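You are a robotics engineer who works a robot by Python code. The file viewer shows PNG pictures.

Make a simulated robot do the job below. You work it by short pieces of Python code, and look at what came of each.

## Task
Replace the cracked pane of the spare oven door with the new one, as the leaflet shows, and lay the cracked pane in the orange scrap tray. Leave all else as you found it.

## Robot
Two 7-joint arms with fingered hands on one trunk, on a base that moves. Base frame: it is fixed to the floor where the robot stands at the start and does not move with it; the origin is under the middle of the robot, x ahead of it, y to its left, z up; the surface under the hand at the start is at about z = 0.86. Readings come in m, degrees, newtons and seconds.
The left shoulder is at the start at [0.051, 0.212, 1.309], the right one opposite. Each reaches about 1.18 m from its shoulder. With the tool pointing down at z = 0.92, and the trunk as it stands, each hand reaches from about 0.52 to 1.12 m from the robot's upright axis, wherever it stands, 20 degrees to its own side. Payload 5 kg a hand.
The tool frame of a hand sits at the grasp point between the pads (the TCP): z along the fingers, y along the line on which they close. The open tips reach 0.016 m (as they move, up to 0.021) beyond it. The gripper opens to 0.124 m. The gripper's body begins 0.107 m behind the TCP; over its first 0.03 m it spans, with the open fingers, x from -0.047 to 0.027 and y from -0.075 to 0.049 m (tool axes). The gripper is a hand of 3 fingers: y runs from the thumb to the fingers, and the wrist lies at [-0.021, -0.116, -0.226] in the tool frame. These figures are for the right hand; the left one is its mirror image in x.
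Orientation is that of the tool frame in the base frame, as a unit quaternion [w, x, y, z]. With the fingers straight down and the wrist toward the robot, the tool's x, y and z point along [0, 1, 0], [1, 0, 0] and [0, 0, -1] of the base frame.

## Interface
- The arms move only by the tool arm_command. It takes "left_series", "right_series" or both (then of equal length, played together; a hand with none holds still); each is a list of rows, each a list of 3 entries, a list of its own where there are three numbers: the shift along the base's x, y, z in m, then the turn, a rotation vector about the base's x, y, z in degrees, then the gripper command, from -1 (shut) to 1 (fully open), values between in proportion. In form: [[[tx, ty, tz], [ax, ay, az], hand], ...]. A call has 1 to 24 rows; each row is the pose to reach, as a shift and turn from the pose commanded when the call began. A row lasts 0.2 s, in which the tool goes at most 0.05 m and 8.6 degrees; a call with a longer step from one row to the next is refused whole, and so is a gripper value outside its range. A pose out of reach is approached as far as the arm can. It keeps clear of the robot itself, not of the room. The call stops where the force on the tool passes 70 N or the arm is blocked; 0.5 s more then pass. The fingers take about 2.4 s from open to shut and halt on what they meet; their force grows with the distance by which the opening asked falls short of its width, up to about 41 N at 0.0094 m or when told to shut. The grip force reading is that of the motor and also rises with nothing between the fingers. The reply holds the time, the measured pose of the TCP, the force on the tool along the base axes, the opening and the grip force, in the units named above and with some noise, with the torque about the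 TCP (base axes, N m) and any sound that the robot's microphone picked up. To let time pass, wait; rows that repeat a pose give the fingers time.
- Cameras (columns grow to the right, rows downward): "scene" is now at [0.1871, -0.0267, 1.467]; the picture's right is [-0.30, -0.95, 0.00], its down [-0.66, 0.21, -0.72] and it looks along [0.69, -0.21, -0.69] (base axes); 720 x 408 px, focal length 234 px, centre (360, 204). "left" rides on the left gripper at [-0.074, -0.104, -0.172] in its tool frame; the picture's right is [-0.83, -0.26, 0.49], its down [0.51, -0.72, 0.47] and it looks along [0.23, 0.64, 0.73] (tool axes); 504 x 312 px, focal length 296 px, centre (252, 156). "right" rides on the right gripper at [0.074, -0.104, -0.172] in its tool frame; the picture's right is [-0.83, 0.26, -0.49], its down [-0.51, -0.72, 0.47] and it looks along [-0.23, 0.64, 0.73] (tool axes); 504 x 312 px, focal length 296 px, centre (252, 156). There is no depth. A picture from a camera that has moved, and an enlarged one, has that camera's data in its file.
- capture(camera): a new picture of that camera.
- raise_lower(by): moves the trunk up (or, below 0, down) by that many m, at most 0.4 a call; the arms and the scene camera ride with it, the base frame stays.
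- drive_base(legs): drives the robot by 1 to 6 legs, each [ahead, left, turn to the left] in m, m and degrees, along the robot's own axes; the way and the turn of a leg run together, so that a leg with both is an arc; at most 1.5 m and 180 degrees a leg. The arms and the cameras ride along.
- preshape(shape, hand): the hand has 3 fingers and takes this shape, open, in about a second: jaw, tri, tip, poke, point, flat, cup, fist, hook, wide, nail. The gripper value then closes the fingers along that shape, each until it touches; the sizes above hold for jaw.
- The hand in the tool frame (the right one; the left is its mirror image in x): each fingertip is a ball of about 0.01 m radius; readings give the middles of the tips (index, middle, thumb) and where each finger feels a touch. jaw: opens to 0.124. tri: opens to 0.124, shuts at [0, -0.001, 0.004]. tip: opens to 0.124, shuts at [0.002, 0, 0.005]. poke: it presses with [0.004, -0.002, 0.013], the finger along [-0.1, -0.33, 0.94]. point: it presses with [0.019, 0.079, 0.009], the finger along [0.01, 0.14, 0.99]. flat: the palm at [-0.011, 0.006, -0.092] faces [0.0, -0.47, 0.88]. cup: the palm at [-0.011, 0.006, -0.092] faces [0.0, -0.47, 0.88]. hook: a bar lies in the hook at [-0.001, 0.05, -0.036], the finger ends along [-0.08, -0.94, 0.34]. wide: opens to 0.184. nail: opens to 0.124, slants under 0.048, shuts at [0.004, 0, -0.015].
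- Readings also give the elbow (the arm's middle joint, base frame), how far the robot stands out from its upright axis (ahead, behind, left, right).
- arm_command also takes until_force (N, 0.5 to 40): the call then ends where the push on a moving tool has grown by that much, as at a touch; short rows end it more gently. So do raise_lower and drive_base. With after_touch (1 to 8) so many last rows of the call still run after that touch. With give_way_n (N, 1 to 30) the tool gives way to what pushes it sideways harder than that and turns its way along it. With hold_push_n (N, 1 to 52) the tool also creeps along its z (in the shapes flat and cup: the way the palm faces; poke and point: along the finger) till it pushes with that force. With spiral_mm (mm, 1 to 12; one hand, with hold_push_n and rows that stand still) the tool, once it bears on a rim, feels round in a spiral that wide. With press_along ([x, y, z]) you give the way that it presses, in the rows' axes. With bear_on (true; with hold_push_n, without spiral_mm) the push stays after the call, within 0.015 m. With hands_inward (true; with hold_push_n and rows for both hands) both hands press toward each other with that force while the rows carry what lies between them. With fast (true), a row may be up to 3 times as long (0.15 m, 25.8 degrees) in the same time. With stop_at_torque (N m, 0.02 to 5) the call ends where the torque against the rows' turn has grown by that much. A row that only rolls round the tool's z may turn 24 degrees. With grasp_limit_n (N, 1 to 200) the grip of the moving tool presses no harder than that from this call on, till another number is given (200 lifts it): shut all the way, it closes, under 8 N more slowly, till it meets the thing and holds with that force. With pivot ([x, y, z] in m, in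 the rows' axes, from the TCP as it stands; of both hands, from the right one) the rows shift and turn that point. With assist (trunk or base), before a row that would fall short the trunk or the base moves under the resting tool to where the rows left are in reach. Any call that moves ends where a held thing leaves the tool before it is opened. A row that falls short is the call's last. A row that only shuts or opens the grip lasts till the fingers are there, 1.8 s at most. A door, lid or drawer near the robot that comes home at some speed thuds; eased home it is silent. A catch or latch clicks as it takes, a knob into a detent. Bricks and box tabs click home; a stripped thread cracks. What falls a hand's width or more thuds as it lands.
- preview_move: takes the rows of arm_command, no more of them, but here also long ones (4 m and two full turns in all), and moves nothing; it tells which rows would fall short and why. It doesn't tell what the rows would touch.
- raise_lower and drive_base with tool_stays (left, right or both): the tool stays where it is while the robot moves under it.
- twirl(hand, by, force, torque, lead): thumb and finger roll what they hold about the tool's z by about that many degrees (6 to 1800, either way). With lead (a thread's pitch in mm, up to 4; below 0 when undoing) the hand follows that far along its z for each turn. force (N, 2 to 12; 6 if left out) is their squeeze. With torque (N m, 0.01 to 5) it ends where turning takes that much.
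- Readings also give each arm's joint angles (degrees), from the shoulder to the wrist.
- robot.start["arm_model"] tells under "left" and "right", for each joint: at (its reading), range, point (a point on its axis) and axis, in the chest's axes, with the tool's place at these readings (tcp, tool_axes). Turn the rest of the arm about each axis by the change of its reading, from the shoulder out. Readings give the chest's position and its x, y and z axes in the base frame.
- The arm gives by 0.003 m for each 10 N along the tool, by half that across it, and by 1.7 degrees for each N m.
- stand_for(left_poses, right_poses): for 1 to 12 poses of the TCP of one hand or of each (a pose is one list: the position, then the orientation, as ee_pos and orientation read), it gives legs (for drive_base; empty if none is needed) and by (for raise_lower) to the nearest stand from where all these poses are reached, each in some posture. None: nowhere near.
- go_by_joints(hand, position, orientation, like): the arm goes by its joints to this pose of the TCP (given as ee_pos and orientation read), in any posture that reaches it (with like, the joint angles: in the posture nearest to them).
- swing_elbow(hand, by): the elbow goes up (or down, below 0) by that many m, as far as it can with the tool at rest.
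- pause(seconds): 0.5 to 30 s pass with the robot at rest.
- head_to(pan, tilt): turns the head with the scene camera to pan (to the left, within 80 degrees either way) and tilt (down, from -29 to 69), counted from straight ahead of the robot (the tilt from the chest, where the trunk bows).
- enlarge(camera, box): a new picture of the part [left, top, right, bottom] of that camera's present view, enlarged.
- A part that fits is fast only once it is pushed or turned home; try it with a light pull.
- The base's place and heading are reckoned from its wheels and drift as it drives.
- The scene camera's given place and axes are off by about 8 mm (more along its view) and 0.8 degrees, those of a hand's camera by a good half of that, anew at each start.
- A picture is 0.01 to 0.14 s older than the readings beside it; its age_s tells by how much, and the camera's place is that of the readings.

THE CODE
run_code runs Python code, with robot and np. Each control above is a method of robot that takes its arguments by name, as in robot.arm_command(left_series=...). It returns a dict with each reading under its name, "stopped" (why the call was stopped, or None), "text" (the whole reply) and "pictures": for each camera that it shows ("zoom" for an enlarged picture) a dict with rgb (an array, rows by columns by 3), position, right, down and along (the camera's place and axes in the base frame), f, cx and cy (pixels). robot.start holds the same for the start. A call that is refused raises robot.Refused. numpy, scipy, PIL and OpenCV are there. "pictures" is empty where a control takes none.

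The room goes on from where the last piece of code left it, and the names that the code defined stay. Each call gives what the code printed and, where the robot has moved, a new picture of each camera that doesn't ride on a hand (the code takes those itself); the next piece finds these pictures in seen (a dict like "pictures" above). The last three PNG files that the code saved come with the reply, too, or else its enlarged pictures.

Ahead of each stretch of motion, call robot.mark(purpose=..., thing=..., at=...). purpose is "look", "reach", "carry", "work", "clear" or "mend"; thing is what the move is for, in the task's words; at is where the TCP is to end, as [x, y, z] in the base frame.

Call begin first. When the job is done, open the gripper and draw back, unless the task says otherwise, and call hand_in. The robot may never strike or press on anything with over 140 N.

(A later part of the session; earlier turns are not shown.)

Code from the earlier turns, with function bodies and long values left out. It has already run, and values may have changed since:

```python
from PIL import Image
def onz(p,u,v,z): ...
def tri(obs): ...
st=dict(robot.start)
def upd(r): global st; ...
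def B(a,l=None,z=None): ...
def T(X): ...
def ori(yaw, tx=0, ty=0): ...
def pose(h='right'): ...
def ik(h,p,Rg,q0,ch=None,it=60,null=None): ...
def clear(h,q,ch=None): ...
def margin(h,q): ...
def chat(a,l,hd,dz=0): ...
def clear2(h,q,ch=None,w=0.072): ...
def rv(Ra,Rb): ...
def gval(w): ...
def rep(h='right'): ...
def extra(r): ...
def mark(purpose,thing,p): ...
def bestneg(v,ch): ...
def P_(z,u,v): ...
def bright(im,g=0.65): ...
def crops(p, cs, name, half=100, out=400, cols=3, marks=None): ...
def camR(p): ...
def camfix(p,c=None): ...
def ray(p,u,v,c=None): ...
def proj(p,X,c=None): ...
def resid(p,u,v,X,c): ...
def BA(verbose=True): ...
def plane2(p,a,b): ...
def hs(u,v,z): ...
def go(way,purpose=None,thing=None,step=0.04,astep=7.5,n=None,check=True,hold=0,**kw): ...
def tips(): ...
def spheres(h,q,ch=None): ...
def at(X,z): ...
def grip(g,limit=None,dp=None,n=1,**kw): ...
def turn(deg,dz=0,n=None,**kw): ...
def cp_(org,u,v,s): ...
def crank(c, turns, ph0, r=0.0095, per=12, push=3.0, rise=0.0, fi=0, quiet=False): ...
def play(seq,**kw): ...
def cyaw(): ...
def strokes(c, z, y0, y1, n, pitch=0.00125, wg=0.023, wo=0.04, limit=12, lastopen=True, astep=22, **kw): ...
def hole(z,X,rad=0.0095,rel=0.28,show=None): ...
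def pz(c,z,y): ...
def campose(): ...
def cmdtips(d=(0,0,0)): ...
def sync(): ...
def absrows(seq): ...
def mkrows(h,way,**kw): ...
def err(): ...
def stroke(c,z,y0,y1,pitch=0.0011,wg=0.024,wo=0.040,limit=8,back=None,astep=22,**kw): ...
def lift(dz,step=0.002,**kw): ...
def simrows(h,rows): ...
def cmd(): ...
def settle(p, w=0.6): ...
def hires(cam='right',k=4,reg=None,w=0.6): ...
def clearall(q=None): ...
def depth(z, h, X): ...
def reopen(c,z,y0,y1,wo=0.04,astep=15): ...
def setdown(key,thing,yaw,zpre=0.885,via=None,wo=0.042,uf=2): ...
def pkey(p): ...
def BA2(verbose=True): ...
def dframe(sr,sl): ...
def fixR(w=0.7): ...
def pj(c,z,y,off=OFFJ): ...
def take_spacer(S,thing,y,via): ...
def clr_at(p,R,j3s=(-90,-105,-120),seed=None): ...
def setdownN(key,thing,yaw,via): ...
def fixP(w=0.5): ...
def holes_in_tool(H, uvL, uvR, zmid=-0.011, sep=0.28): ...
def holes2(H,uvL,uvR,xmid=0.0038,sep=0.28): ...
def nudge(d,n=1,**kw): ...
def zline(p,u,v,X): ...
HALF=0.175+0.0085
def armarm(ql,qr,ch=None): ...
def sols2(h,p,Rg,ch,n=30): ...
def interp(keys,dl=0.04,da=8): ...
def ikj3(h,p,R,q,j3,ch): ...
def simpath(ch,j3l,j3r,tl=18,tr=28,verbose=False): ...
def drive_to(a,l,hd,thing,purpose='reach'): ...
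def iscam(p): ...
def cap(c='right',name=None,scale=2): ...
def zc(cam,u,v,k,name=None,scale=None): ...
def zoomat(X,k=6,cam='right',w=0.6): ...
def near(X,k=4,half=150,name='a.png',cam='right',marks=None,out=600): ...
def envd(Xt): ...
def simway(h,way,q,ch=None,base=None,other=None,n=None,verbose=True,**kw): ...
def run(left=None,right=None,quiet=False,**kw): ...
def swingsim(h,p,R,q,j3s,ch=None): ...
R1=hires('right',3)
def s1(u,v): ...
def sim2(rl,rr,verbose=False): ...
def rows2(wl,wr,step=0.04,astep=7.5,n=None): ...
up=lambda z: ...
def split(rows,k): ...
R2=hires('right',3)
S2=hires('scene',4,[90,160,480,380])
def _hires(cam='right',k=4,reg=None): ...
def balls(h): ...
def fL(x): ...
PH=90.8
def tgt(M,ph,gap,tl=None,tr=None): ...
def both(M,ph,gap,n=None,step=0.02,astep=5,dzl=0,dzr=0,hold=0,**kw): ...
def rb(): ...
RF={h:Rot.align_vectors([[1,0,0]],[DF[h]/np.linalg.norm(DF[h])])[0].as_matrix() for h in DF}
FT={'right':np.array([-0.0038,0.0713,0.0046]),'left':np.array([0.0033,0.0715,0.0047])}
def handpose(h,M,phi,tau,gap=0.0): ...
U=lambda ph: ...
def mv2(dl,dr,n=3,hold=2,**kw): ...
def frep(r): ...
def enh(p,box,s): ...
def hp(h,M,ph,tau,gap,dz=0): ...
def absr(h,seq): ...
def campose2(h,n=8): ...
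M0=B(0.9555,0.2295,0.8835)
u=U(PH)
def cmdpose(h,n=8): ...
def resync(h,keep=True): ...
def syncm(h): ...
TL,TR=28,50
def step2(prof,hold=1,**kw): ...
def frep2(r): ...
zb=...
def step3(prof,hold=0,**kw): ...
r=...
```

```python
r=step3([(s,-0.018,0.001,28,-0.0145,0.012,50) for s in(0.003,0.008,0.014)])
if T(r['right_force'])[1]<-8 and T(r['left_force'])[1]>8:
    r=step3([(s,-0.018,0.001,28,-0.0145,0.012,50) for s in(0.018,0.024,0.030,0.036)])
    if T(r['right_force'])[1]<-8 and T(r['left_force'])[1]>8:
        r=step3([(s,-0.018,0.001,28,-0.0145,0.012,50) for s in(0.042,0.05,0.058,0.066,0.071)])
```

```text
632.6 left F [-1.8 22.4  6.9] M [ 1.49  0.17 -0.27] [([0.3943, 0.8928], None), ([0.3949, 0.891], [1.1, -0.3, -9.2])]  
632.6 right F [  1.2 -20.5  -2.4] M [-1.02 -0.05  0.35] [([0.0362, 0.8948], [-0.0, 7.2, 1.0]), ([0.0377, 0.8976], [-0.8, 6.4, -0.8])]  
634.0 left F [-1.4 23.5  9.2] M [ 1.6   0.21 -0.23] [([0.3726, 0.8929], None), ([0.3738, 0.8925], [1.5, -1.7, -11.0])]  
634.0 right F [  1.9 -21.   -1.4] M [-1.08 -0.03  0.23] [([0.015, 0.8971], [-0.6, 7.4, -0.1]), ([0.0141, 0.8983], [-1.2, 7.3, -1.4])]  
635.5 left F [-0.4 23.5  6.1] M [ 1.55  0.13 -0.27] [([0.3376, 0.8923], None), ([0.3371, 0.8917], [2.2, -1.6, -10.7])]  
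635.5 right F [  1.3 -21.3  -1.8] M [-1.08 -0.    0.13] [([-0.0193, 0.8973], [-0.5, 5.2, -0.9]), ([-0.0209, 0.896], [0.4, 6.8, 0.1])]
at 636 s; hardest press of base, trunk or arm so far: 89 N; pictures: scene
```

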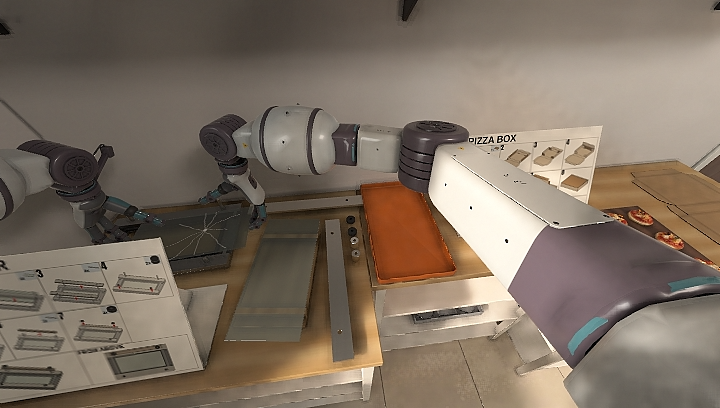

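```python
mark('work','cracked pane',hp('right',M0-u*0.071,PH,45,0.0,0.003)[0])
r=step3([(0.071,-0.016,0.002,28,-0.013,0.008,50),(0.071,-0.012,0.004,28,-0.010,0.005,50),(0.071,-0.007,0.006,28,-0.007,0.004,50),(0.071,-0.001,0.008,29,-0.003,0.004,49),(0.071,0.005,0.008,31,0.0,0.004,46),(0.071,0.007,0.007,32,0.0005,0.003,43)],hold=1)
L7=hires('left',3);R7=hires('right',3)
Image.fromarray(bright(L7['rgb'])).save('l.png');Image.fromarray(bright(R7['rgb'])).save('r.png')
```

```text
638.3 left F [ 0.7 -2.3  7. ] M [0.23 0.05 0.  ] [([0.3479, 0.8954], None), ([0.3453, 0.8961], [5.5, -4.3, -10.6])]  
638.3 right F [ 0.5 -0.5  0.2] M [ 0.01 -0.01  0.01] [([-0.0261, 0.8872], None), ([-0.0272, 0.8866], None)]
at 639 s; hardest press of base, trunk or arm so far: 89 N; pictures: scene, l.png, r.png
```

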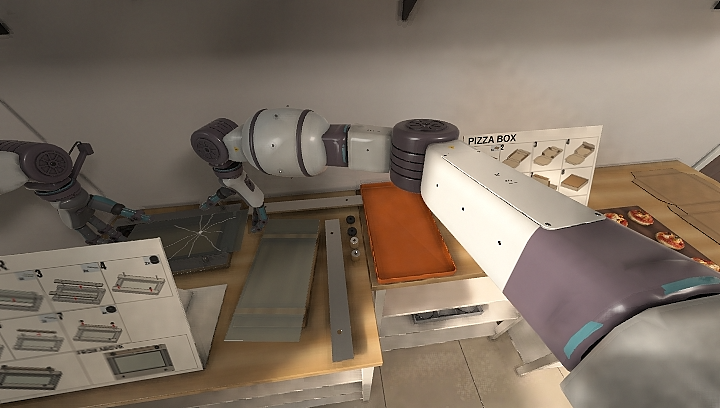

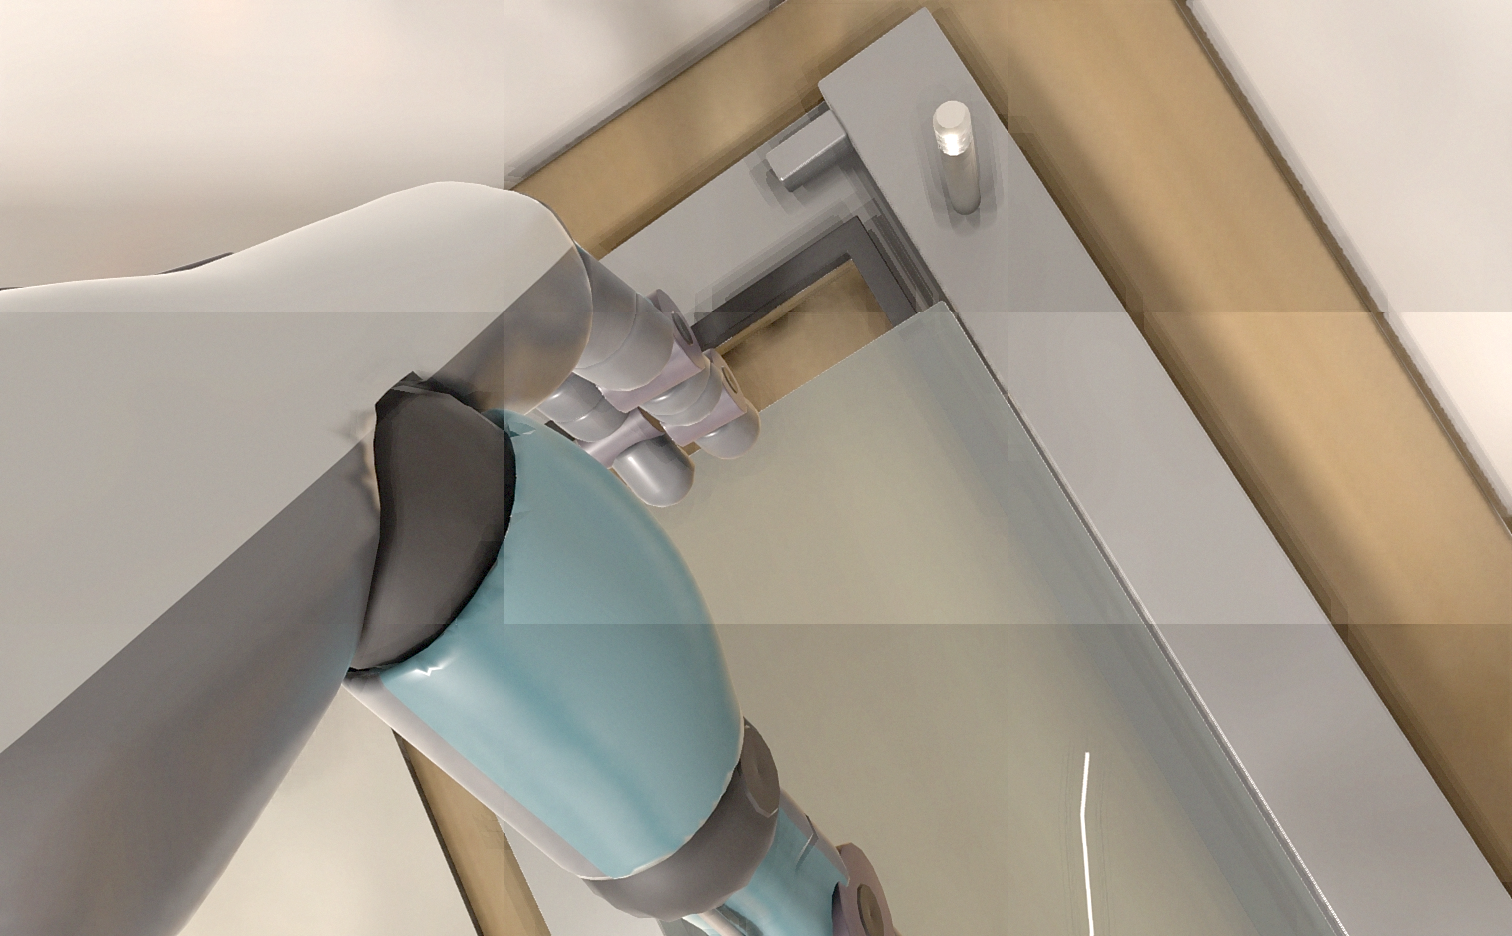

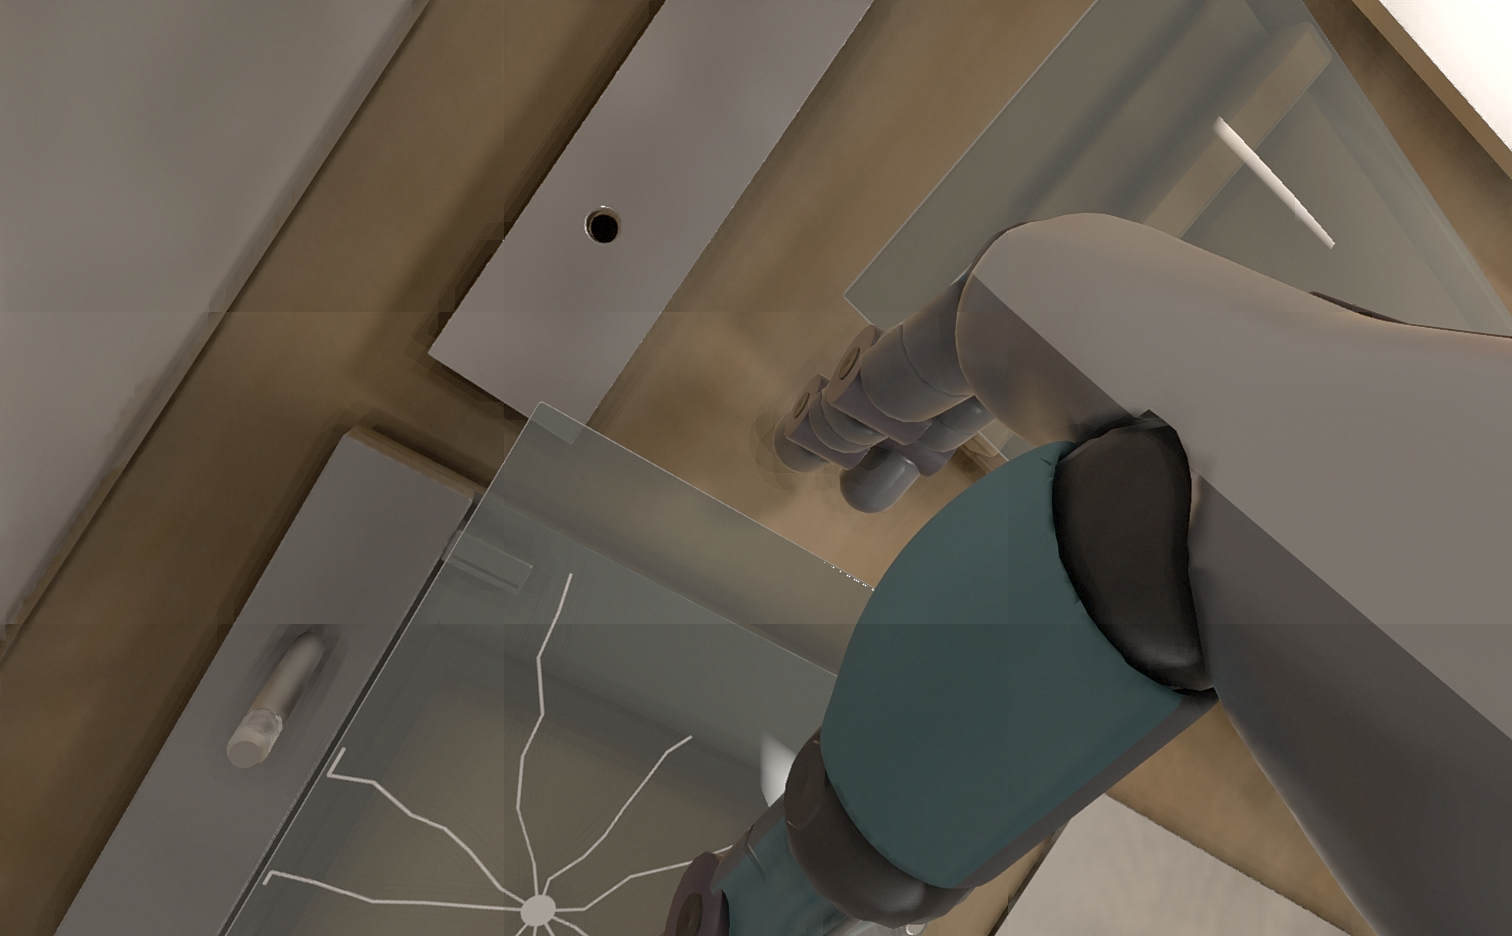

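```python
print('FL',T(onz(L7,942,301,0.8843)).round(4),'edge',T(onz(L7,765,410,0.8843)).round(4),'SL',T(onz(L7,952,114,0.9438)).round(4),'gasket in',T(onz(L7,850,255,0.88)).round(4),T(onz(L7,735,335,0.88)).round(4))
print('FR',T(onz(R7,541,402,0.8905)).round(4),'edge',T(onz(R7,872,590,0.8905)).round(4),'SR',T(onz(R7,245,750,0.9438)).round(4),'newBL',T(onz(R7,845,295,0.885)).round(4))
```

```text
FL [1.0343 0.3511 0.8843] edge [0.9746 0.3502 0.8843] SL [1.054  0.3718 0.9438] gasket in [1.0184 0.3784 0.88  ] [0.9765 0.3763 0.88  ]
FR [1.0416 0.0024 0.8905] edge [0.929  0.002  0.8905] SR [1.0603 0.0898 0.9438] newBL [ 0.9834 -0.0678  0.885 ]
at 639 s; hardest press of base, trunk or arm so far: 89 N; pictures: none, as the robot has not moved
```

```python
DY={'left':3.0,'right':-3.0}
def hq(h,M,ph,tau,gap,dz=0,dy=1.0,pitch=0):
    psi=ph if h=='left' else ph-180
    R=ori(psi+DY[h]*dy,tau)@RF[h];uu=U(psi)
    return (M+up(dz)+uu*(HALF+gap)-R@FT[h],R,1.0)
M1=B(0.9565,0.1615,0.8835);PH=90.9;u=U(PH)
sl=[hq('left',M1,PH,t,g,z,d) for t,g,z,d in((31,0.006,0.016,0),(29,0.0165,0.014,0),(28,0.0165,0.005,0),(28,0.016,-0.002,0),(28,0.009,-0.003,0),(29,0.003,-0.004,0.3),(31,0.0,-0.006,0.6),(32,0.0,-0.009,1),(32,0.0,-0.009,1))]
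sr=[hq('right',M1,PH,t,g,z,d) for t,g,z,d in((42,0.003,0.003,0),(41,0.003,0.002,0.2),(40,0.003,0.001,0.4),(39,0.003,0,0.6),(38,0.003,-0.001,0.8),(37,0.003,-0.002,1),(37,0.003,-0.003,1),(37,0.002,-0.004,1),(37,0.002,-0.004,1))]
rl,rr=absr('left',sl),absr('right',sr);print(sim2(rl,rr))
mark('reach','cracked pane',sr[-1][0])
la,lb=split(rl,4);ra,rb_=split(rr,4)
r=run(left=la,right=ra,quiet=True);frep2(r)
if T(r['left_force'])[2]<3:
    r=run(left=lb,right=rb_,quiet=True);frep2(r)
```

```text
[(0.027, 'fore', 'leaf'), (0.045, 'cam', 'wall'), (0.199, 'wrist', 'wrist'), 30, 28, 0.0]
641.1 left F [ 0.6  0.2 -0.5] M [ 0.02 -0.01 -0.01] [([0.3614, 0.8831], [0.7, -9.9, -1.0]), ([0.3608, 0.8808], [-0.2, -8.8, 0.7])]  
641.1 right F [ 0.4 -0.5 -1.5] M [-0.02 -0.   -0.04] [([-0.0254, 0.8845], None), ([-0.0257, 0.8839], None)]  
643.2 left F [ 0.2  0.2 -1. ] M [-0.01 -0.   -0.01] [([0.3446, 0.8769], None), ([0.3434, 0.8757], None)]  
643.2 right F [ 0.2  0.1 -0.4] M [-0.02  0.01  0.  ] [([-0.023, 0.8787], None), ([-0.0229, 0.8782], None)]
at 643 s; hardest press of base, trunk or arm so far: 89 N; pictures: scene
```

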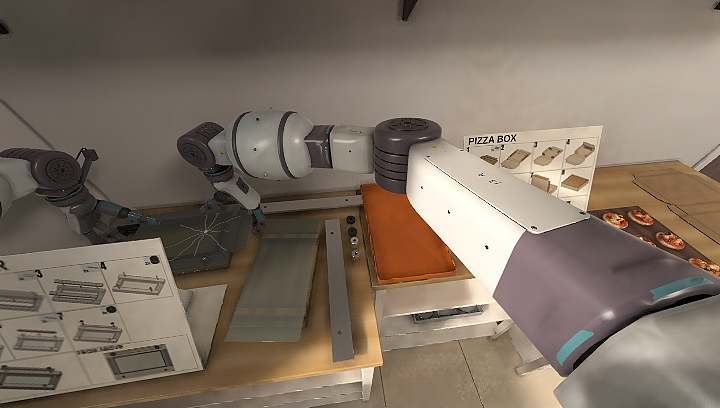

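```python
TL,TR=32,37
def step4(prof,hold=0,**kw):
    sl=[hq('left',M,ph,TL,g,zl) for M,ph,g,zl,zr in prof];sr=[hq('right',M,ph,TR,g,zr) for M,ph,g,zl,zr in prof]
    r=run(left=absr('left',sl+sl[-1:]*hold),right=absr('right',sr+sr[-1:]*hold),quiet=True,**kw);frep2(r);return r
mark('work','cracked pane',hq('right',M1,PH,TR,-0.01,0.01)[0])
r=step4([(M1,PH,-0.003,-0.0105,-0.0045),(M1,PH,-0.007,-0.011,-0.005),(M1,PH,-0.010,-0.011,-0.005)])
r=step4([(M1,PH,-0.010,-0.007,-0.003),(M1,PH,-0.010,-0.001,0.001),(M1,PH,-0.010,0.005,0.005)],hold=1)
```

```text
644.3 left F [ 0.   6.8 -0.9] M [ 0.2  -0.03 -0.03] [([0.343, 0.8727], [0.5, -7.8, 6.0]), ([0.3392, 0.8716], [-0.9, -3.9, 6.9])]  
644.3 right F [-0.4 -6.1 -1.5] M [-0.14 -0.    0.07] [([-0.0187, 0.8775], [0.5, 4.6, 8.4]), ([-0.0161, 0.8777], [0.8, 1.8, 7.4])]  
645.6 left F [ 0.8 10.4 -2.5] M [ 0.17  0.03 -0.01] [([0.3416, 0.8887], [0.9, -5.7, 5.2]), ([0.3391, 0.8876], [-0.0, -3.9, 6.5])]  
645.6 right F [  0.6 -10.5  -3.7] M [-0.21  0.01  0.03] [([-0.0193, 0.8858], [-0.4, 5.1, 10.0]), ([-0.0143, 0.8877], [-0.3, -0.4, 9.5])]
at 646 s; hardest press of base, trunk or arm so far: 89 N; pictures: scene
```

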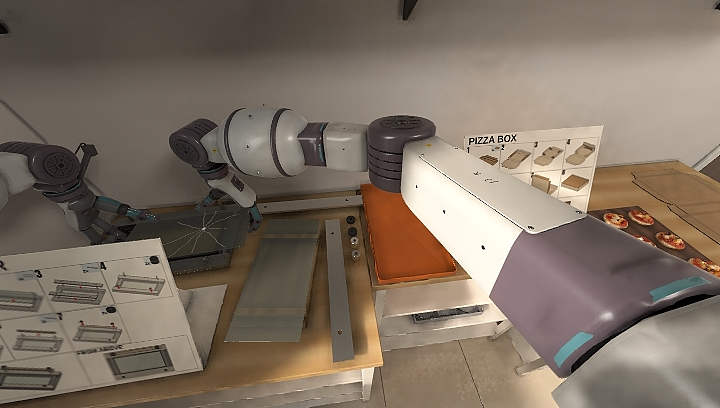

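```python
crops(S2,[(360+1090,640+105),(360+1300,640+88),(360+1160,640+478),(360+1455,640+445)],'a.png',half=40,out=480,cols=4)
Image.fromarray(np.hstack([enh(R2,(1280,130,1440,290),4),enh(R1,(120,170,280,330),4)])).save('b.png')
def pathsim(keys,ch=None,verbose=True,ql=None,qr=None):
    # keys: (a,l,z,phi,tl,tr,gap)
    ql=np.array(st['left_joint angles']) if ql is None else ql;qr=np.array(st['right_joint angles']) if qr is None else qr;rec=[]
    K_=np.array(keys,float)
    for k0,k1 in zip(K_[:-1],K_[1:]):
        n=int(np.ceil(max(np.linalg.norm(k1[:3]-k0[:3])/0.04,abs(k1[3]-k0[3])/7,1)))
        for i in range(n):
            k=k0+(k1-k0)*(i+1)/n;M=B(*k[:3])
            ql,e1=ik('left',*hq('left',M,k[3],k[4],k[6])[:2],ql,ch);qr,e2=ik('right',*hq('right',M,k[3],k[5],k[6])[:2],qr,ch)
            rec.append((clear('left',ql,ch),clear('right',qr,ch),armarm(ql,qr,ch),round(margin('left',ql)),round(margin('right',qr)),round(float(max(e1,e2)),3)))
        if verbose: print(k1.tolist(),rec[-1],ql.round().tolist(),qr.round().tolist())
    return [min(r_[k] for r_ in rec) for k in range(5)]+[max(r_[5] for r_ in rec)],ql,qr
keys=[(0.9565,0.1615,0.889,90.9,32,37,-0.005),(0.95,0.12,0.92,90.9,32,37,-0.005),(0.94,-0.10,0.92,88,30,35,-0.005),(0.885,-0.32,0.92,35,28,32,-0.005),(0.865,-0.484,0.915,-2.7,26,30,-0.005),(0.865,-0.484,0.875,-2.7,26,30,-0.005)]
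print(pathsim(keys)[0])
```

```text
a.png origins [(1410, 705), (1620, 688), (1480, 1078), (1775, 1045)] scale 6.0
[0.95, 0.12, 0.92, 90.9, 32.0, 37.0, -0.005] ((0.056, 'upper', 'lwall'), (0.05, 'cam', 'wall'), (0.198, 'wrist', 'wrist'), 33, 25, 0.0) [119.0, 53.0, -114.0, 80.0, 93.0, -75.0, 111.0] [101.0, 11.0, -87.0, 76.0, -95.0, 90.0, -13.0]
[0.94, -0.1, 0.92, 88.0, 30.0, 35.0, -0.005] ((0.07, 'fore', 'leaf'), (0.059, 'cam', 'wall'), (0.18, 'wrist', 'wrist'), 33, 24, 0.0) [119.0, 41.0, -114.0, 94.0, 90.0, -76.0, 134.0] [101.0, 36.0, -87.0, 98.0, -95.0, 91.0, -12.0]
[0.885, -0.32, 0.92, 35.0, 28.0, 32.0, -0.005] ((0.057, 'hand', 'wall'), (0.145, 'hand', 'table'), (0.148, 'wrist', 'wrist'), 37, 15, 0.0) [116.0, 14.0, -110.0, 82.0, 89.0, -74.0, 97.0] [96.0, 60.0, -86.0, 129.0, -95.0, 88.0, 48.0]
[0.865, -0.484, 0.915, -2.7, 26.0, 30.0, -0.005] ((0.036, 'hand', 'wall'), (0.141, 'hand', 'table'), (0.082, 'fore', 'wrist'), 12, 8, 0.0) [111.0, -11.0, -106.0, 61.0, 89.0, -71.0, 64.0] [93.0, 72.0, -85.0, 136.0, -95.0, 83.0, 79.0]
[0.865, -0.484, 0.875, -2.7, 26.0, 30.0, -0.005] ((0.032, 'cam', 'pizza'), (0.101, 'hand', 'table'), (0.081, 'fore', 'wrist'), 11, 10, 0.0) [109.0, -12.0, -108.0, 59.0, 87.0, -69.0, 64.0] [89.0, 71.0, -88.0, 134.0, -100.0, 80.0, 79.0]
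[(0.032, 'cam', 'pizza'), (0.048, 'cam', 'wall'), (0.081, 'fore', 'wrist'), 11, 8, 0.0]
at 646 s; hardest press of base, trunk or arm so far: 89 N; pictures: a.png, b.png
```

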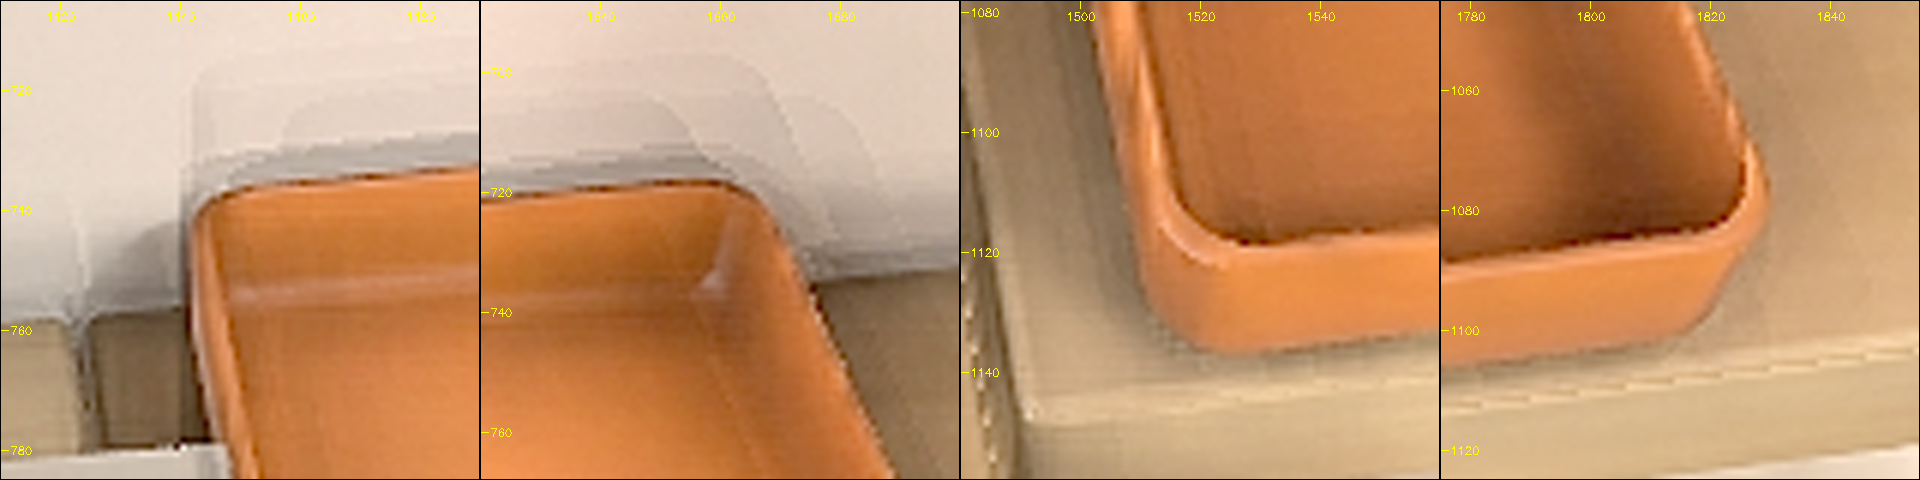

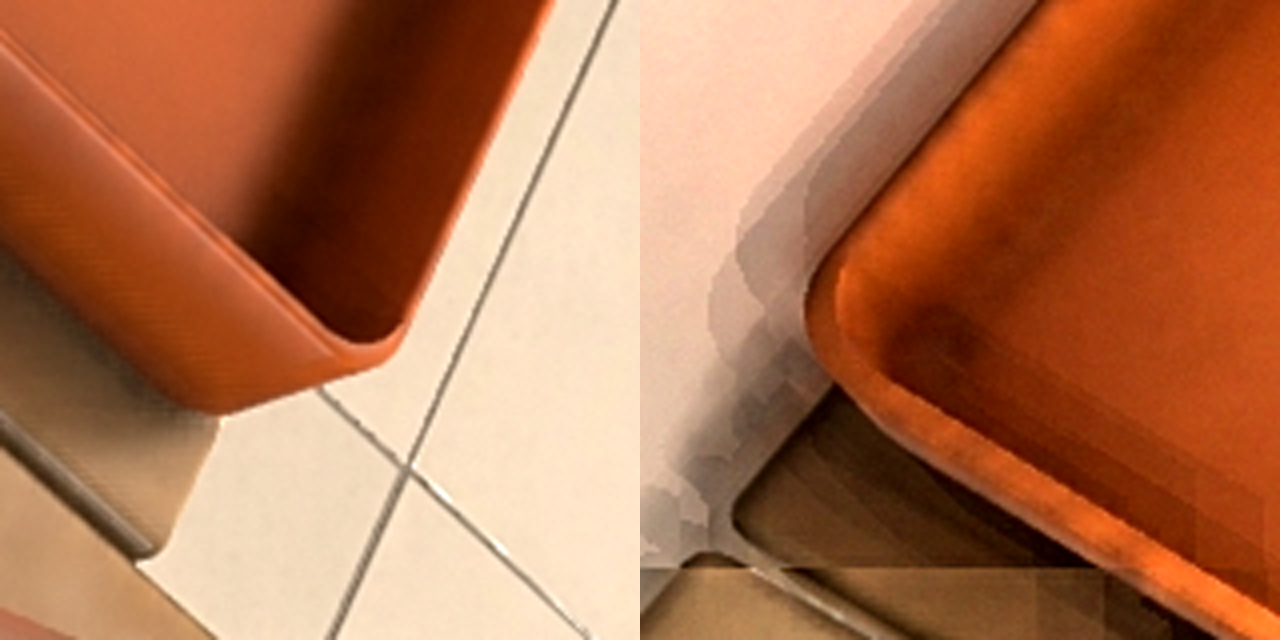

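```python
X,e=tri([(R2,1368.8,215.8),(S2,1520,1116)]);print(T(X).round(4),e)
X2,e=tri([(R2,1318,269),(S2,1491,1148)]);print('table2 corner',T(X2).round(4),e)
X3,e=tri([(R1,170,243),(S2,1447.5,741)]);print('far-left',T(X3).round(4),e)
zr=0.882
for k,(a_,b_) in {'near':((1530,1118.5),(1815,1083)),'left':((1513,1095),(1447,750)),'right':((1820,1060),(1671,730)),'far':((1455,738),(1655,720))}.items():
    print(k,T(onz(S2,*a_,zr)).round(4),T(onz(S2,*b_,zr)).round(4))
print('floor far',T(onz(S2,1455,757,0.863)).round(4),T(onz(S2,1655,738,0.863)).round(4))
print('wall foot',T(onz(S2,1430,757,0.86)).round(4),T(onz(S2,1690,734,0.86)).round(4),'R1',T(onz(R1,230,185,zr)).round(4),T(onz(R1,350,40,zr)).round(4))
print('pizza plate',T(onz(S2,360+1391,640+140,0.864)).round(4),'board',T(onz(S2,360+1480,640+305,0.86)).round(4))
```

```text
[ 0.724  -0.3758  0.8832] [0.0016912943465690212, 0.0016912943465690685]
table2 corner [ 0.7176 -0.356   0.8575] [0.0015283927490848685, 0.0015283927490847631]
far-left [ 1.1055 -0.3928  0.8778] [0.0008035192213467215, 0.0008035192213462661]
near [ 0.7207 -0.3805  0.882 ] [ 0.7136 -0.5731  0.882 ]
left [ 0.7387 -0.3733  0.882 ] [ 1.0881 -0.3885  0.882 ]
right [ 0.7292 -0.584   0.882 ] [ 1.0798 -0.601   0.882 ]
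far [ 1.1036 -0.3988  0.882 ] [ 1.0967 -0.591   0.882 ]
floor far [ 1.0984 -0.3979  0.863 ] [ 1.0923 -0.5926  0.863 ]
wall foot [ 1.1059 -0.3751  0.86  ] [ 1.0955 -0.6296  0.86  ] R1 [ 1.0993 -0.4259  0.882 ] [ 1.096  -0.5086  0.882 ]
pizza plate [ 1.0191 -0.6593  0.864 ] board [ 0.8321 -0.6557  0.86  ]
at 646 s; hardest press of base, trunk or arm so far: 89 N; pictures: none, as the robot has not moved
```

```python
from scipy.interpolate import PchipInterpolator
_envd2=envd
def envd(Xt):
    d=_envd2(Xt);Xt=np.atleast_2d(Xt);d['wall']=1.122+0.04*Xt[:,1]-Xt[:,0];d['pizza']=d['pizza']+0.015;return d
def carryrows(keys,n,ease=3):
    # keys: (a,l,zl,zr,phi,tl,tr,gap); smooth path, eased ends
    K_=np.array(keys,float)
    d=np.r_[0,np.cumsum([np.linalg.norm([*(b[:2]-a[:2]),1.5*max(abs(b[2:4]-a[2:4])),0.0045*(b[4]-a[4]),0.003*max(abs(b[5:7]-a[5:7])),2*(b[7]-a[7])]) for a,b in zip(K_[:-1],K_[1:])])]
    w=np.minimum(np.minimum(np.arange(1,n+1),np.arange(n,0,-1))/(ease+1),1.0);s=np.cumsum(w)/w.sum()*d[-1]
    P=PchipInterpolator(d,K_)(s)
    sl=[hq('left',B(k[0],k[1],k[2]),k[4],k[5],k[7]) for k in P];sr=[hq('right',B(k[0],k[1],k[3]),k[4],k[6],k[7]) for k in P]
    return absr('left',sl),absr('right',sr),sr[-1][0]
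def carry(keys,n,purpose=None,thing=None,ease=3,hold=0,minclr=0.0,go_=True,**kw):
    global r,KEY
    rl,rr,pe=carryrows(keys,n,ease);rl+=rl[-1:]*hold;rr+=rr[-1:]*hold
    s=sim2(rl,rr);pv=robot.preview_move(left_series=rl,right_series=rr)['text'].split('\n')[0]
    mx=max(np.linalg.norm(np.diff([[0,0,0]]+[x[0] for x in rows],axis=0),axis=1).max() for rows in(rl,rr))
    print(s,pv,'max step',round(mx,3))
    if not go_ or 'every row' not in pv or min(s[0][0],s[1][0])<minclr: print('NOT RUN');return None
    if purpose: mark(purpose,thing,pe)
    r=run(left=rl,right=rr,quiet=True,**kw);frep2(r);KEY=list(keys[-1]);extra(r);return r
KEY=[0.9565,0.1615,0.8885,0.8885,90.9,32,37,-0.010]
r=carry([KEY,(0.955,0.155,0.91,0.908,90.9,32,37,-0.010),(0.948,0.09,0.922,0.92,90.9,31.5,36.5,-0.010),(0.94,-0.10,0.922,0.92,87,30,35,-0.010)],16,'carry','cracked pane')
```

```text
[(0.041, 'fore', 'leaf'), (0.039, 'cam', 'wall'), (0.17, 'wrist', 'wrist'), 32, 24, 0.0] every row is in reach max step 0.025
649.8 left F [ 0.8 11.6 -3. ] M [ 0.24 -0.05 -0.06] [([0.0811, 0.9231], [0.5, -7.4, 6.6]), ([0.0793, 0.9237], [-0.4, -3.2, 5.2])]  
649.8 right F [  0.3 -11.2  -3.1] M [-0.2  -0.   -0.04] [([-0.2772, 0.9213], [-0.1, 3.2, 10.2]), ([-0.2762, 0.9196], None)]  
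  extra {'left_touch': [[-0.009, 0.0637, 0.0013], [0.0164, 0.0664, 0.0008], None], 'right_touch': [[0.0077, 0.0594, -0.0027], None, None], "left joints allow a turn about the tool's z of": [90.0, -90.0]}
at 650 s; hardest press of base, trunk or arm so far: 89 N; pictures: scene
```

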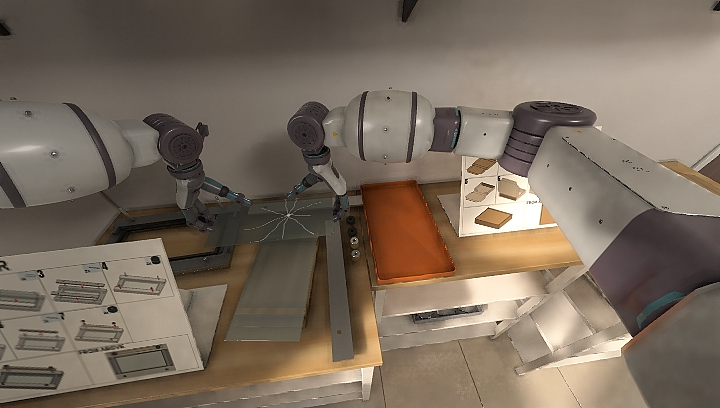

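```python
r=carry([KEY,(0.925,-0.19,0.924,0.92,68,29,34,-0.010),(0.885,-0.33,0.924,0.92,35,27.5,32,-0.010),(0.866,-0.45,0.92,0.916,6,26,30.5,-0.010),(0.864,-0.4847,0.905,0.905,-2.6,25,30,-0.010)],24,'carry','cracked pane')
if r:
    S8=hires('scene',4,[340,90,540,310]);Image.fromarray(bright(S8['rgb'][400:1240,1340:2160])).save('s.png')
    L8=hires('left',2);R8=hires('right',2)
    Image.fromarray(np.hstack([bright(L8['rgb']),bright(R8['rgb'])])).save('l.png')
```

```text
[(0.034, 'hand', 'wall'), (0.057, 'cam', 'wall'), (0.076, 'fore', 'wrist'), 12, 9, 0.0] every row is in reach max step 0.027
655.1 left F [13.7  1.1 -2.5] M [-0.06 -0.16 -0.1 ] [([-0.5036, 0.9079], [-8.4, -0.6, 7.7]), ([-0.4803, 0.9064], [-2.6, -0.1, 7.6])]  
655.1 right F [-13.4  -0.6  -2.3] M [ 0.01  0.19 -0.01] [([-0.4901, 0.9029], [4.9, -0.0, 10.5]), ([-0.4655, 0.9028], None)]  
  extra {'left_touch': [[-0.0091, 0.0633, -0.0008], [0.0147, 0.0662, -0.0003], None], 'right_touch': [[0.0086, 0.0608, -0.0027], None, None], "left joints allow a turn about the tool's z of": [100.0, -40.0]}
at 655 s; hardest press of base, trunk or arm so far: 89 N; pictures: scene, s.png
```

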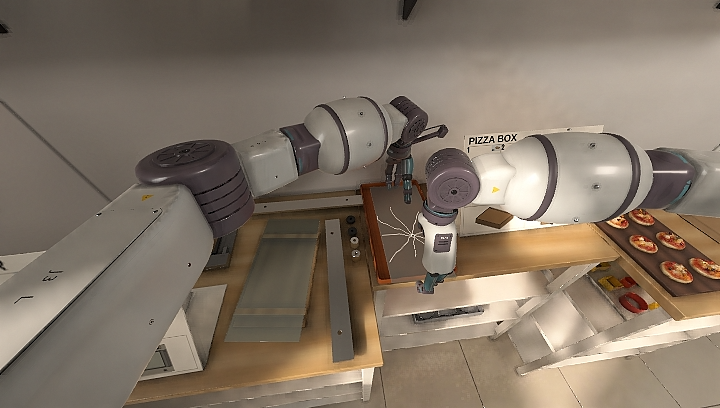

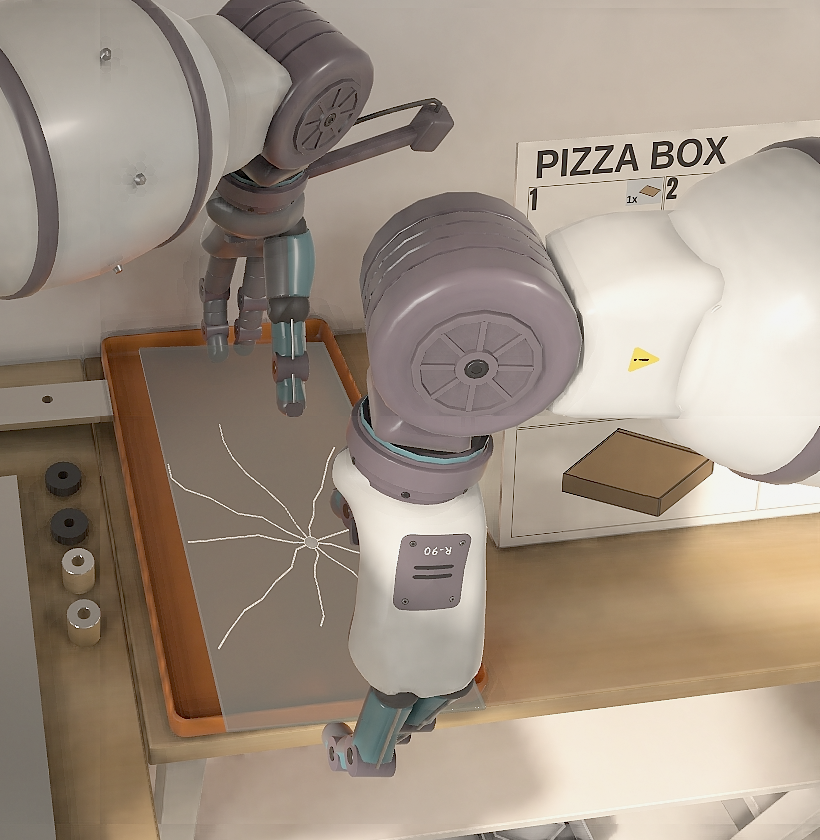

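```python
for k,(u_,v_,z) in {'FL':(140,348,0.923),'FR':(325,342,0.912),'NL':(226,730,0.921),'NR':(484,708,0.910)}.items(): print(k,T(onz(S8,1340+u_,400+v_,z)).round(4))
print([T(x).round(4) for x in balls('left')],[T(x).round(4) for x in balls('right')])
Image.fromarray(bright(L8['rgb'])).save('l.png');Image.fromarray(bright(R8['rgb'])).save('r.png')
```

```text
FL [ 1.0401 -0.4097  0.923 ]
FR [ 1.0322 -0.5745  0.912 ]
NL [ 0.6909 -0.3939  0.921 ]
NR [ 0.6834 -0.5578  0.91  ]
[array([ 1.0453, -0.5036,  0.9079]), array([ 1.0416, -0.4803,  0.9064]), array([ 0.9115, -0.4972,  0.9696])] [array([ 0.6843, -0.4901,  0.9029]), array([ 0.6872, -0.4655,  0.9028]), array([ 0.8073, -0.5   ,  0.9749])]
at 655 s; hardest press of base, trunk or arm so far: 89 N; pictures: l.png, r.png
```

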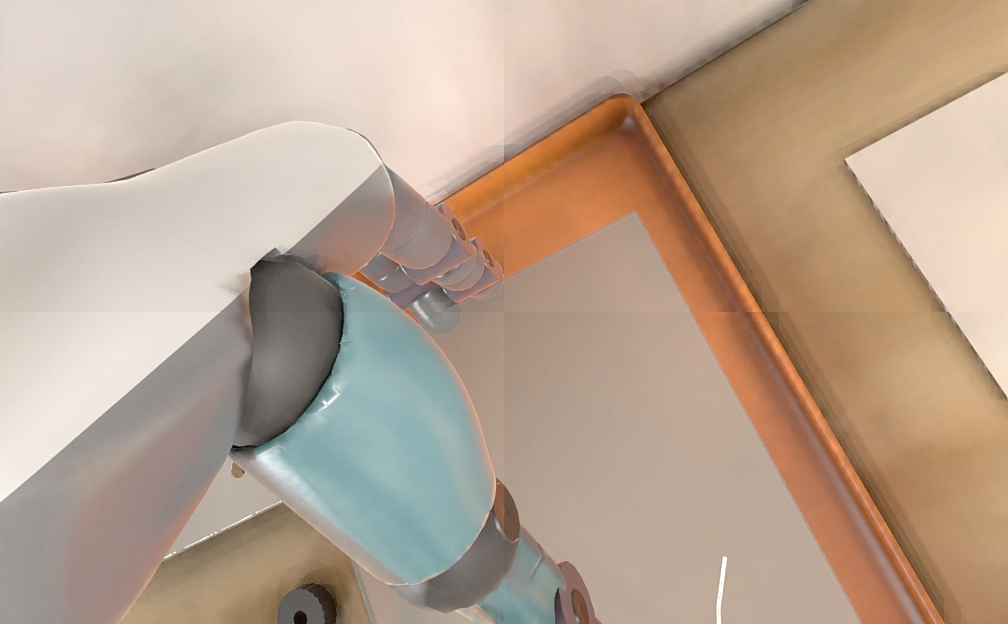

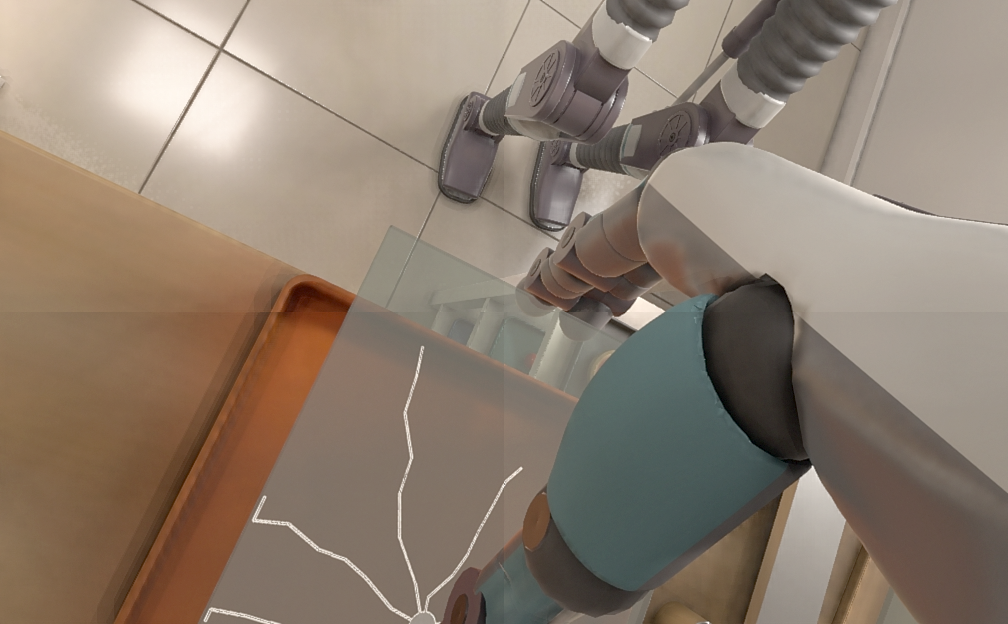

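```python
r=carry([KEY,(0.864,-0.4847,0.8775,0.871,-2.6,24,30,-0.010)],7,'carry','cracked pane',ease=2)
if r and T(r['left_force'])[2]<3:
    r=carry([KEY,(0.8645,-0.4847,0.876,0.870,-2.6,22,30,-0.004),(0.8655,-0.4847,0.8755,0.870,-2.6,20,30,0.003)],8,'clear','cracked pane',ease=1,hold=1)
    S9=hires('scene',4,[340,90,540,310]);Image.fromarray(bright(S9['rgb'][400:1240,1340:2160])).save('s.png')
    L9=hires('left',2);R9=hires('right',2)
    Image.fromarray(bright(L9['rgb'])).save('l.png');Image.fromarray(bright(R9['rgb'])).save('r.png')
```

```text
[(0.035, 'hand', 'wall'), (0.097, 'hand', 'table'), (0.073, 'fore', 'wrist'), 14, 9, 0.0] every row is in reach max step 0.007
657.0 left F [12.7 -0.9 -1.6] M [-0.1  -0.14 -0.02] [([-0.503, 0.8785], [-7.4, -0.2, 7.9]), ([-0.4785, 0.8771], [-3.8, 0.1, 7.1])]  
657.0 right F [-12.4   0.1  -2.2] M [-0.02  0.24 -0.01] [([-0.4866, 0.8735], [1.8, -1.9, 13.4]), ([-0.4643, 0.8718], None)]  
  extra {'left_touch': [[-0.0088, 0.0642, -0.0016], [0.0159, 0.066, 0.0], None], 'right_touch': [[0.0079, 0.0594, -0.0071], None, None], "left joints allow a turn about the tool's z of": [100.0, -40.0]}
[(0.03, 'hand', 'wall'), (0.096, 'hand', 'table'), (0.073, 'fore', 'wrist'), 14, 9, 0.0] every row is in reach max step 0.002
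659.3 left F [-0.9 -0.   0.2] M [-0.01  0.01 -0.01] [([-0.5057, 0.8752], None), ([-0.4798, 0.8751], None)]  
659.3 right F [-0.6  0.5  0. ] M [-0.01 -0.    0.03] [([-0.4901, 0.8733], None), ([-0.4659, 0.8687], None)]  
  extra {"left joints allow a turn about the tool's z of": [100.0, -40.0]}
at 659 s; hardest press of base, trunk or arm so far: 89 N; pictures: scene, s.png, l.png, r.png
```

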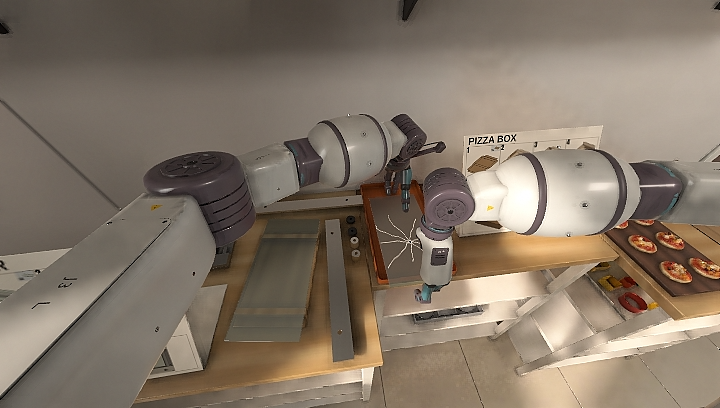

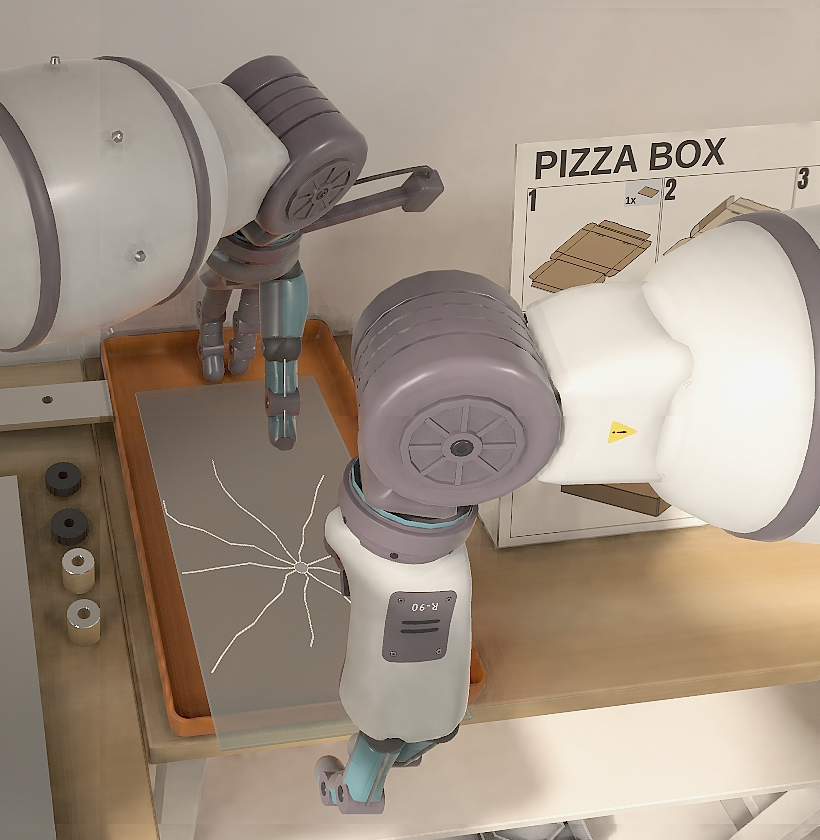

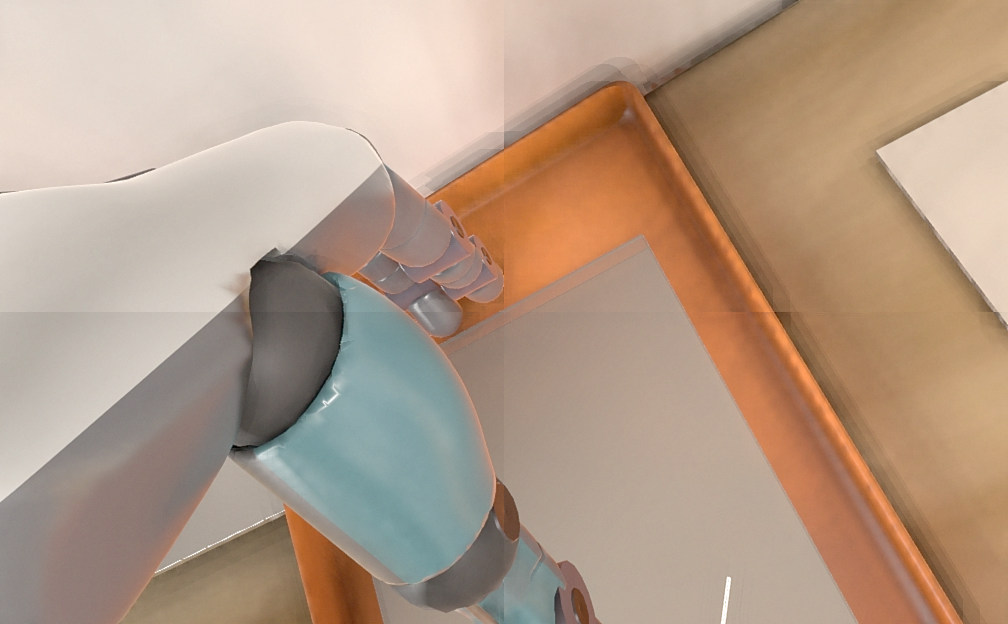

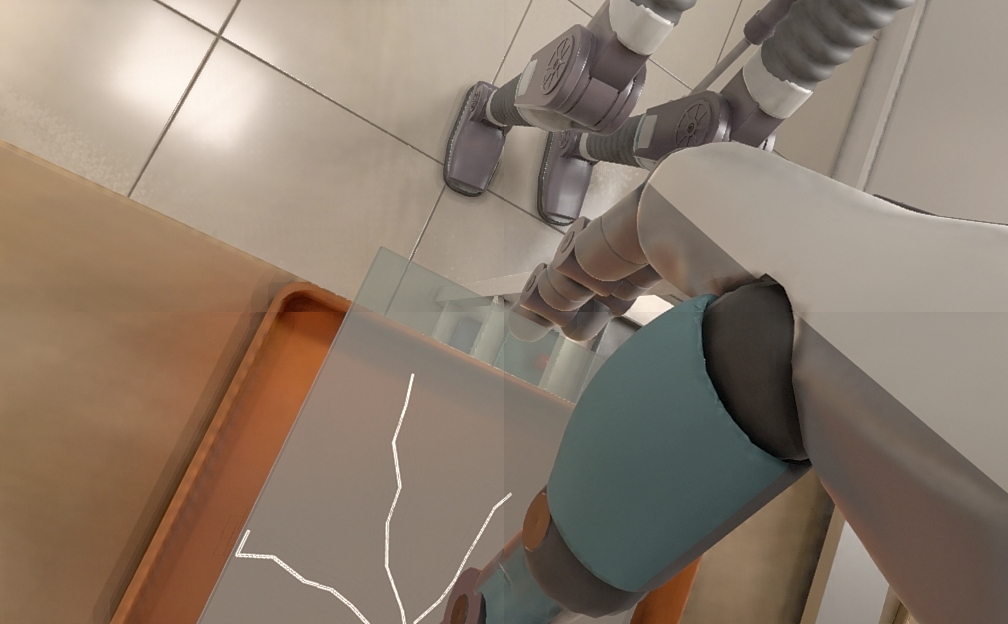

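```python
print(st['right_fingertips'],st['left_fingertips'])
X,e=tri([(R9,413,374),(S9,1340+311,400+646)]);print('crack end',T(X).round(4),e)
print('NR',T(onz(R9,381,247,0.888)).round(4),'NL',T(onz(S9,1340+221,400+750,0.888)).round(4),'rim',T(onz(R9,350,303,0.882)).round(4),T(onz(R9,570,403,0.882)).round(4))
def hb(h,a,l,z,ph,tau,dy=1.0):
    psi=ph if h=='left' else ph-180
    R=ori(psi+DY[h]*dy,tau)@RF[h];return (B(a,l,z)-R@FT[h],R,1.0)
wl=[hb('left',1.052,-0.493,0.90,-2.6,20),hb('left',1.04,-0.47,0.945,-3,21),hb('left',1.0,-0.33,0.96,-6,26)]
wr=[hb('right',0.672,-0.476,0.875,-2.6,30),hb('right',0.672,-0.476,0.888,-2.6,30),hb('right',0.676,-0.476,0.889,-2.6,30)]
rl,rr=rows2(wl,wr,step=0.03,astep=6);print(len(rl),sim2(rl,rr),robot.preview_move(left_series=rl,right_series=rr)['text'].split('\n')[0])
mark('reach','cracked pane',wr[-1][0])
r=run(left=rl,right=rr,quiet=True);frep2(r);print(st['right_fingertips'],[T(x).round(4) for x in balls('right')[:2]])
```

```text
[[0.0077, 0.0576, 0.006], [-0.0148, 0.0712, 0.0054], [-0.0008, -0.0723, 0.0021]] [[-0.0091, 0.0733, 0.0038], [0.0168, 0.0705, 0.0049], [-0.0001, -0.0731, 0.002]]
crack end [ 0.7499 -0.5024  0.8568] [0.028513203983250635, 0.028513203983250475]
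NR [ 0.6909 -0.5594  0.888 ] NL [ 0.6936 -0.3944  0.888 ] rim [ 0.7138 -0.5611  0.882 ] [ 0.7172 -0.4612  0.882 ]
9 [(0.03, 'hand', 'wall'), (0.096, 'hand', 'table'), (0.081, 'fore', 'wrist'), 14, 7, 0.0] every row is in reach
661.6 left F [-0.1  0.1  0.7] M [ 0.01  0.02 -0.02] [([-0.3396, 0.9632], None), ([-0.3169, 0.9605], None)]  
661.6 right F [-0.3 -1.2 -0.2] M [ 0.01 -0.03 -0.01] [([-0.488, 0.8896], None), ([-0.4642, 0.8904], None)]  
[[0.0092, 0.0712, 0.0044], [-0.0148, 0.0712, 0.0054], [-0.0008, -0.0723, 0.0021]] [array([ 0.675 , -0.488 ,  0.8896]), array([ 0.6785, -0.4642,  0.8904])]
at 662 s; hardest press of base, trunk or arm so far: 89 N; pictures: scene
```

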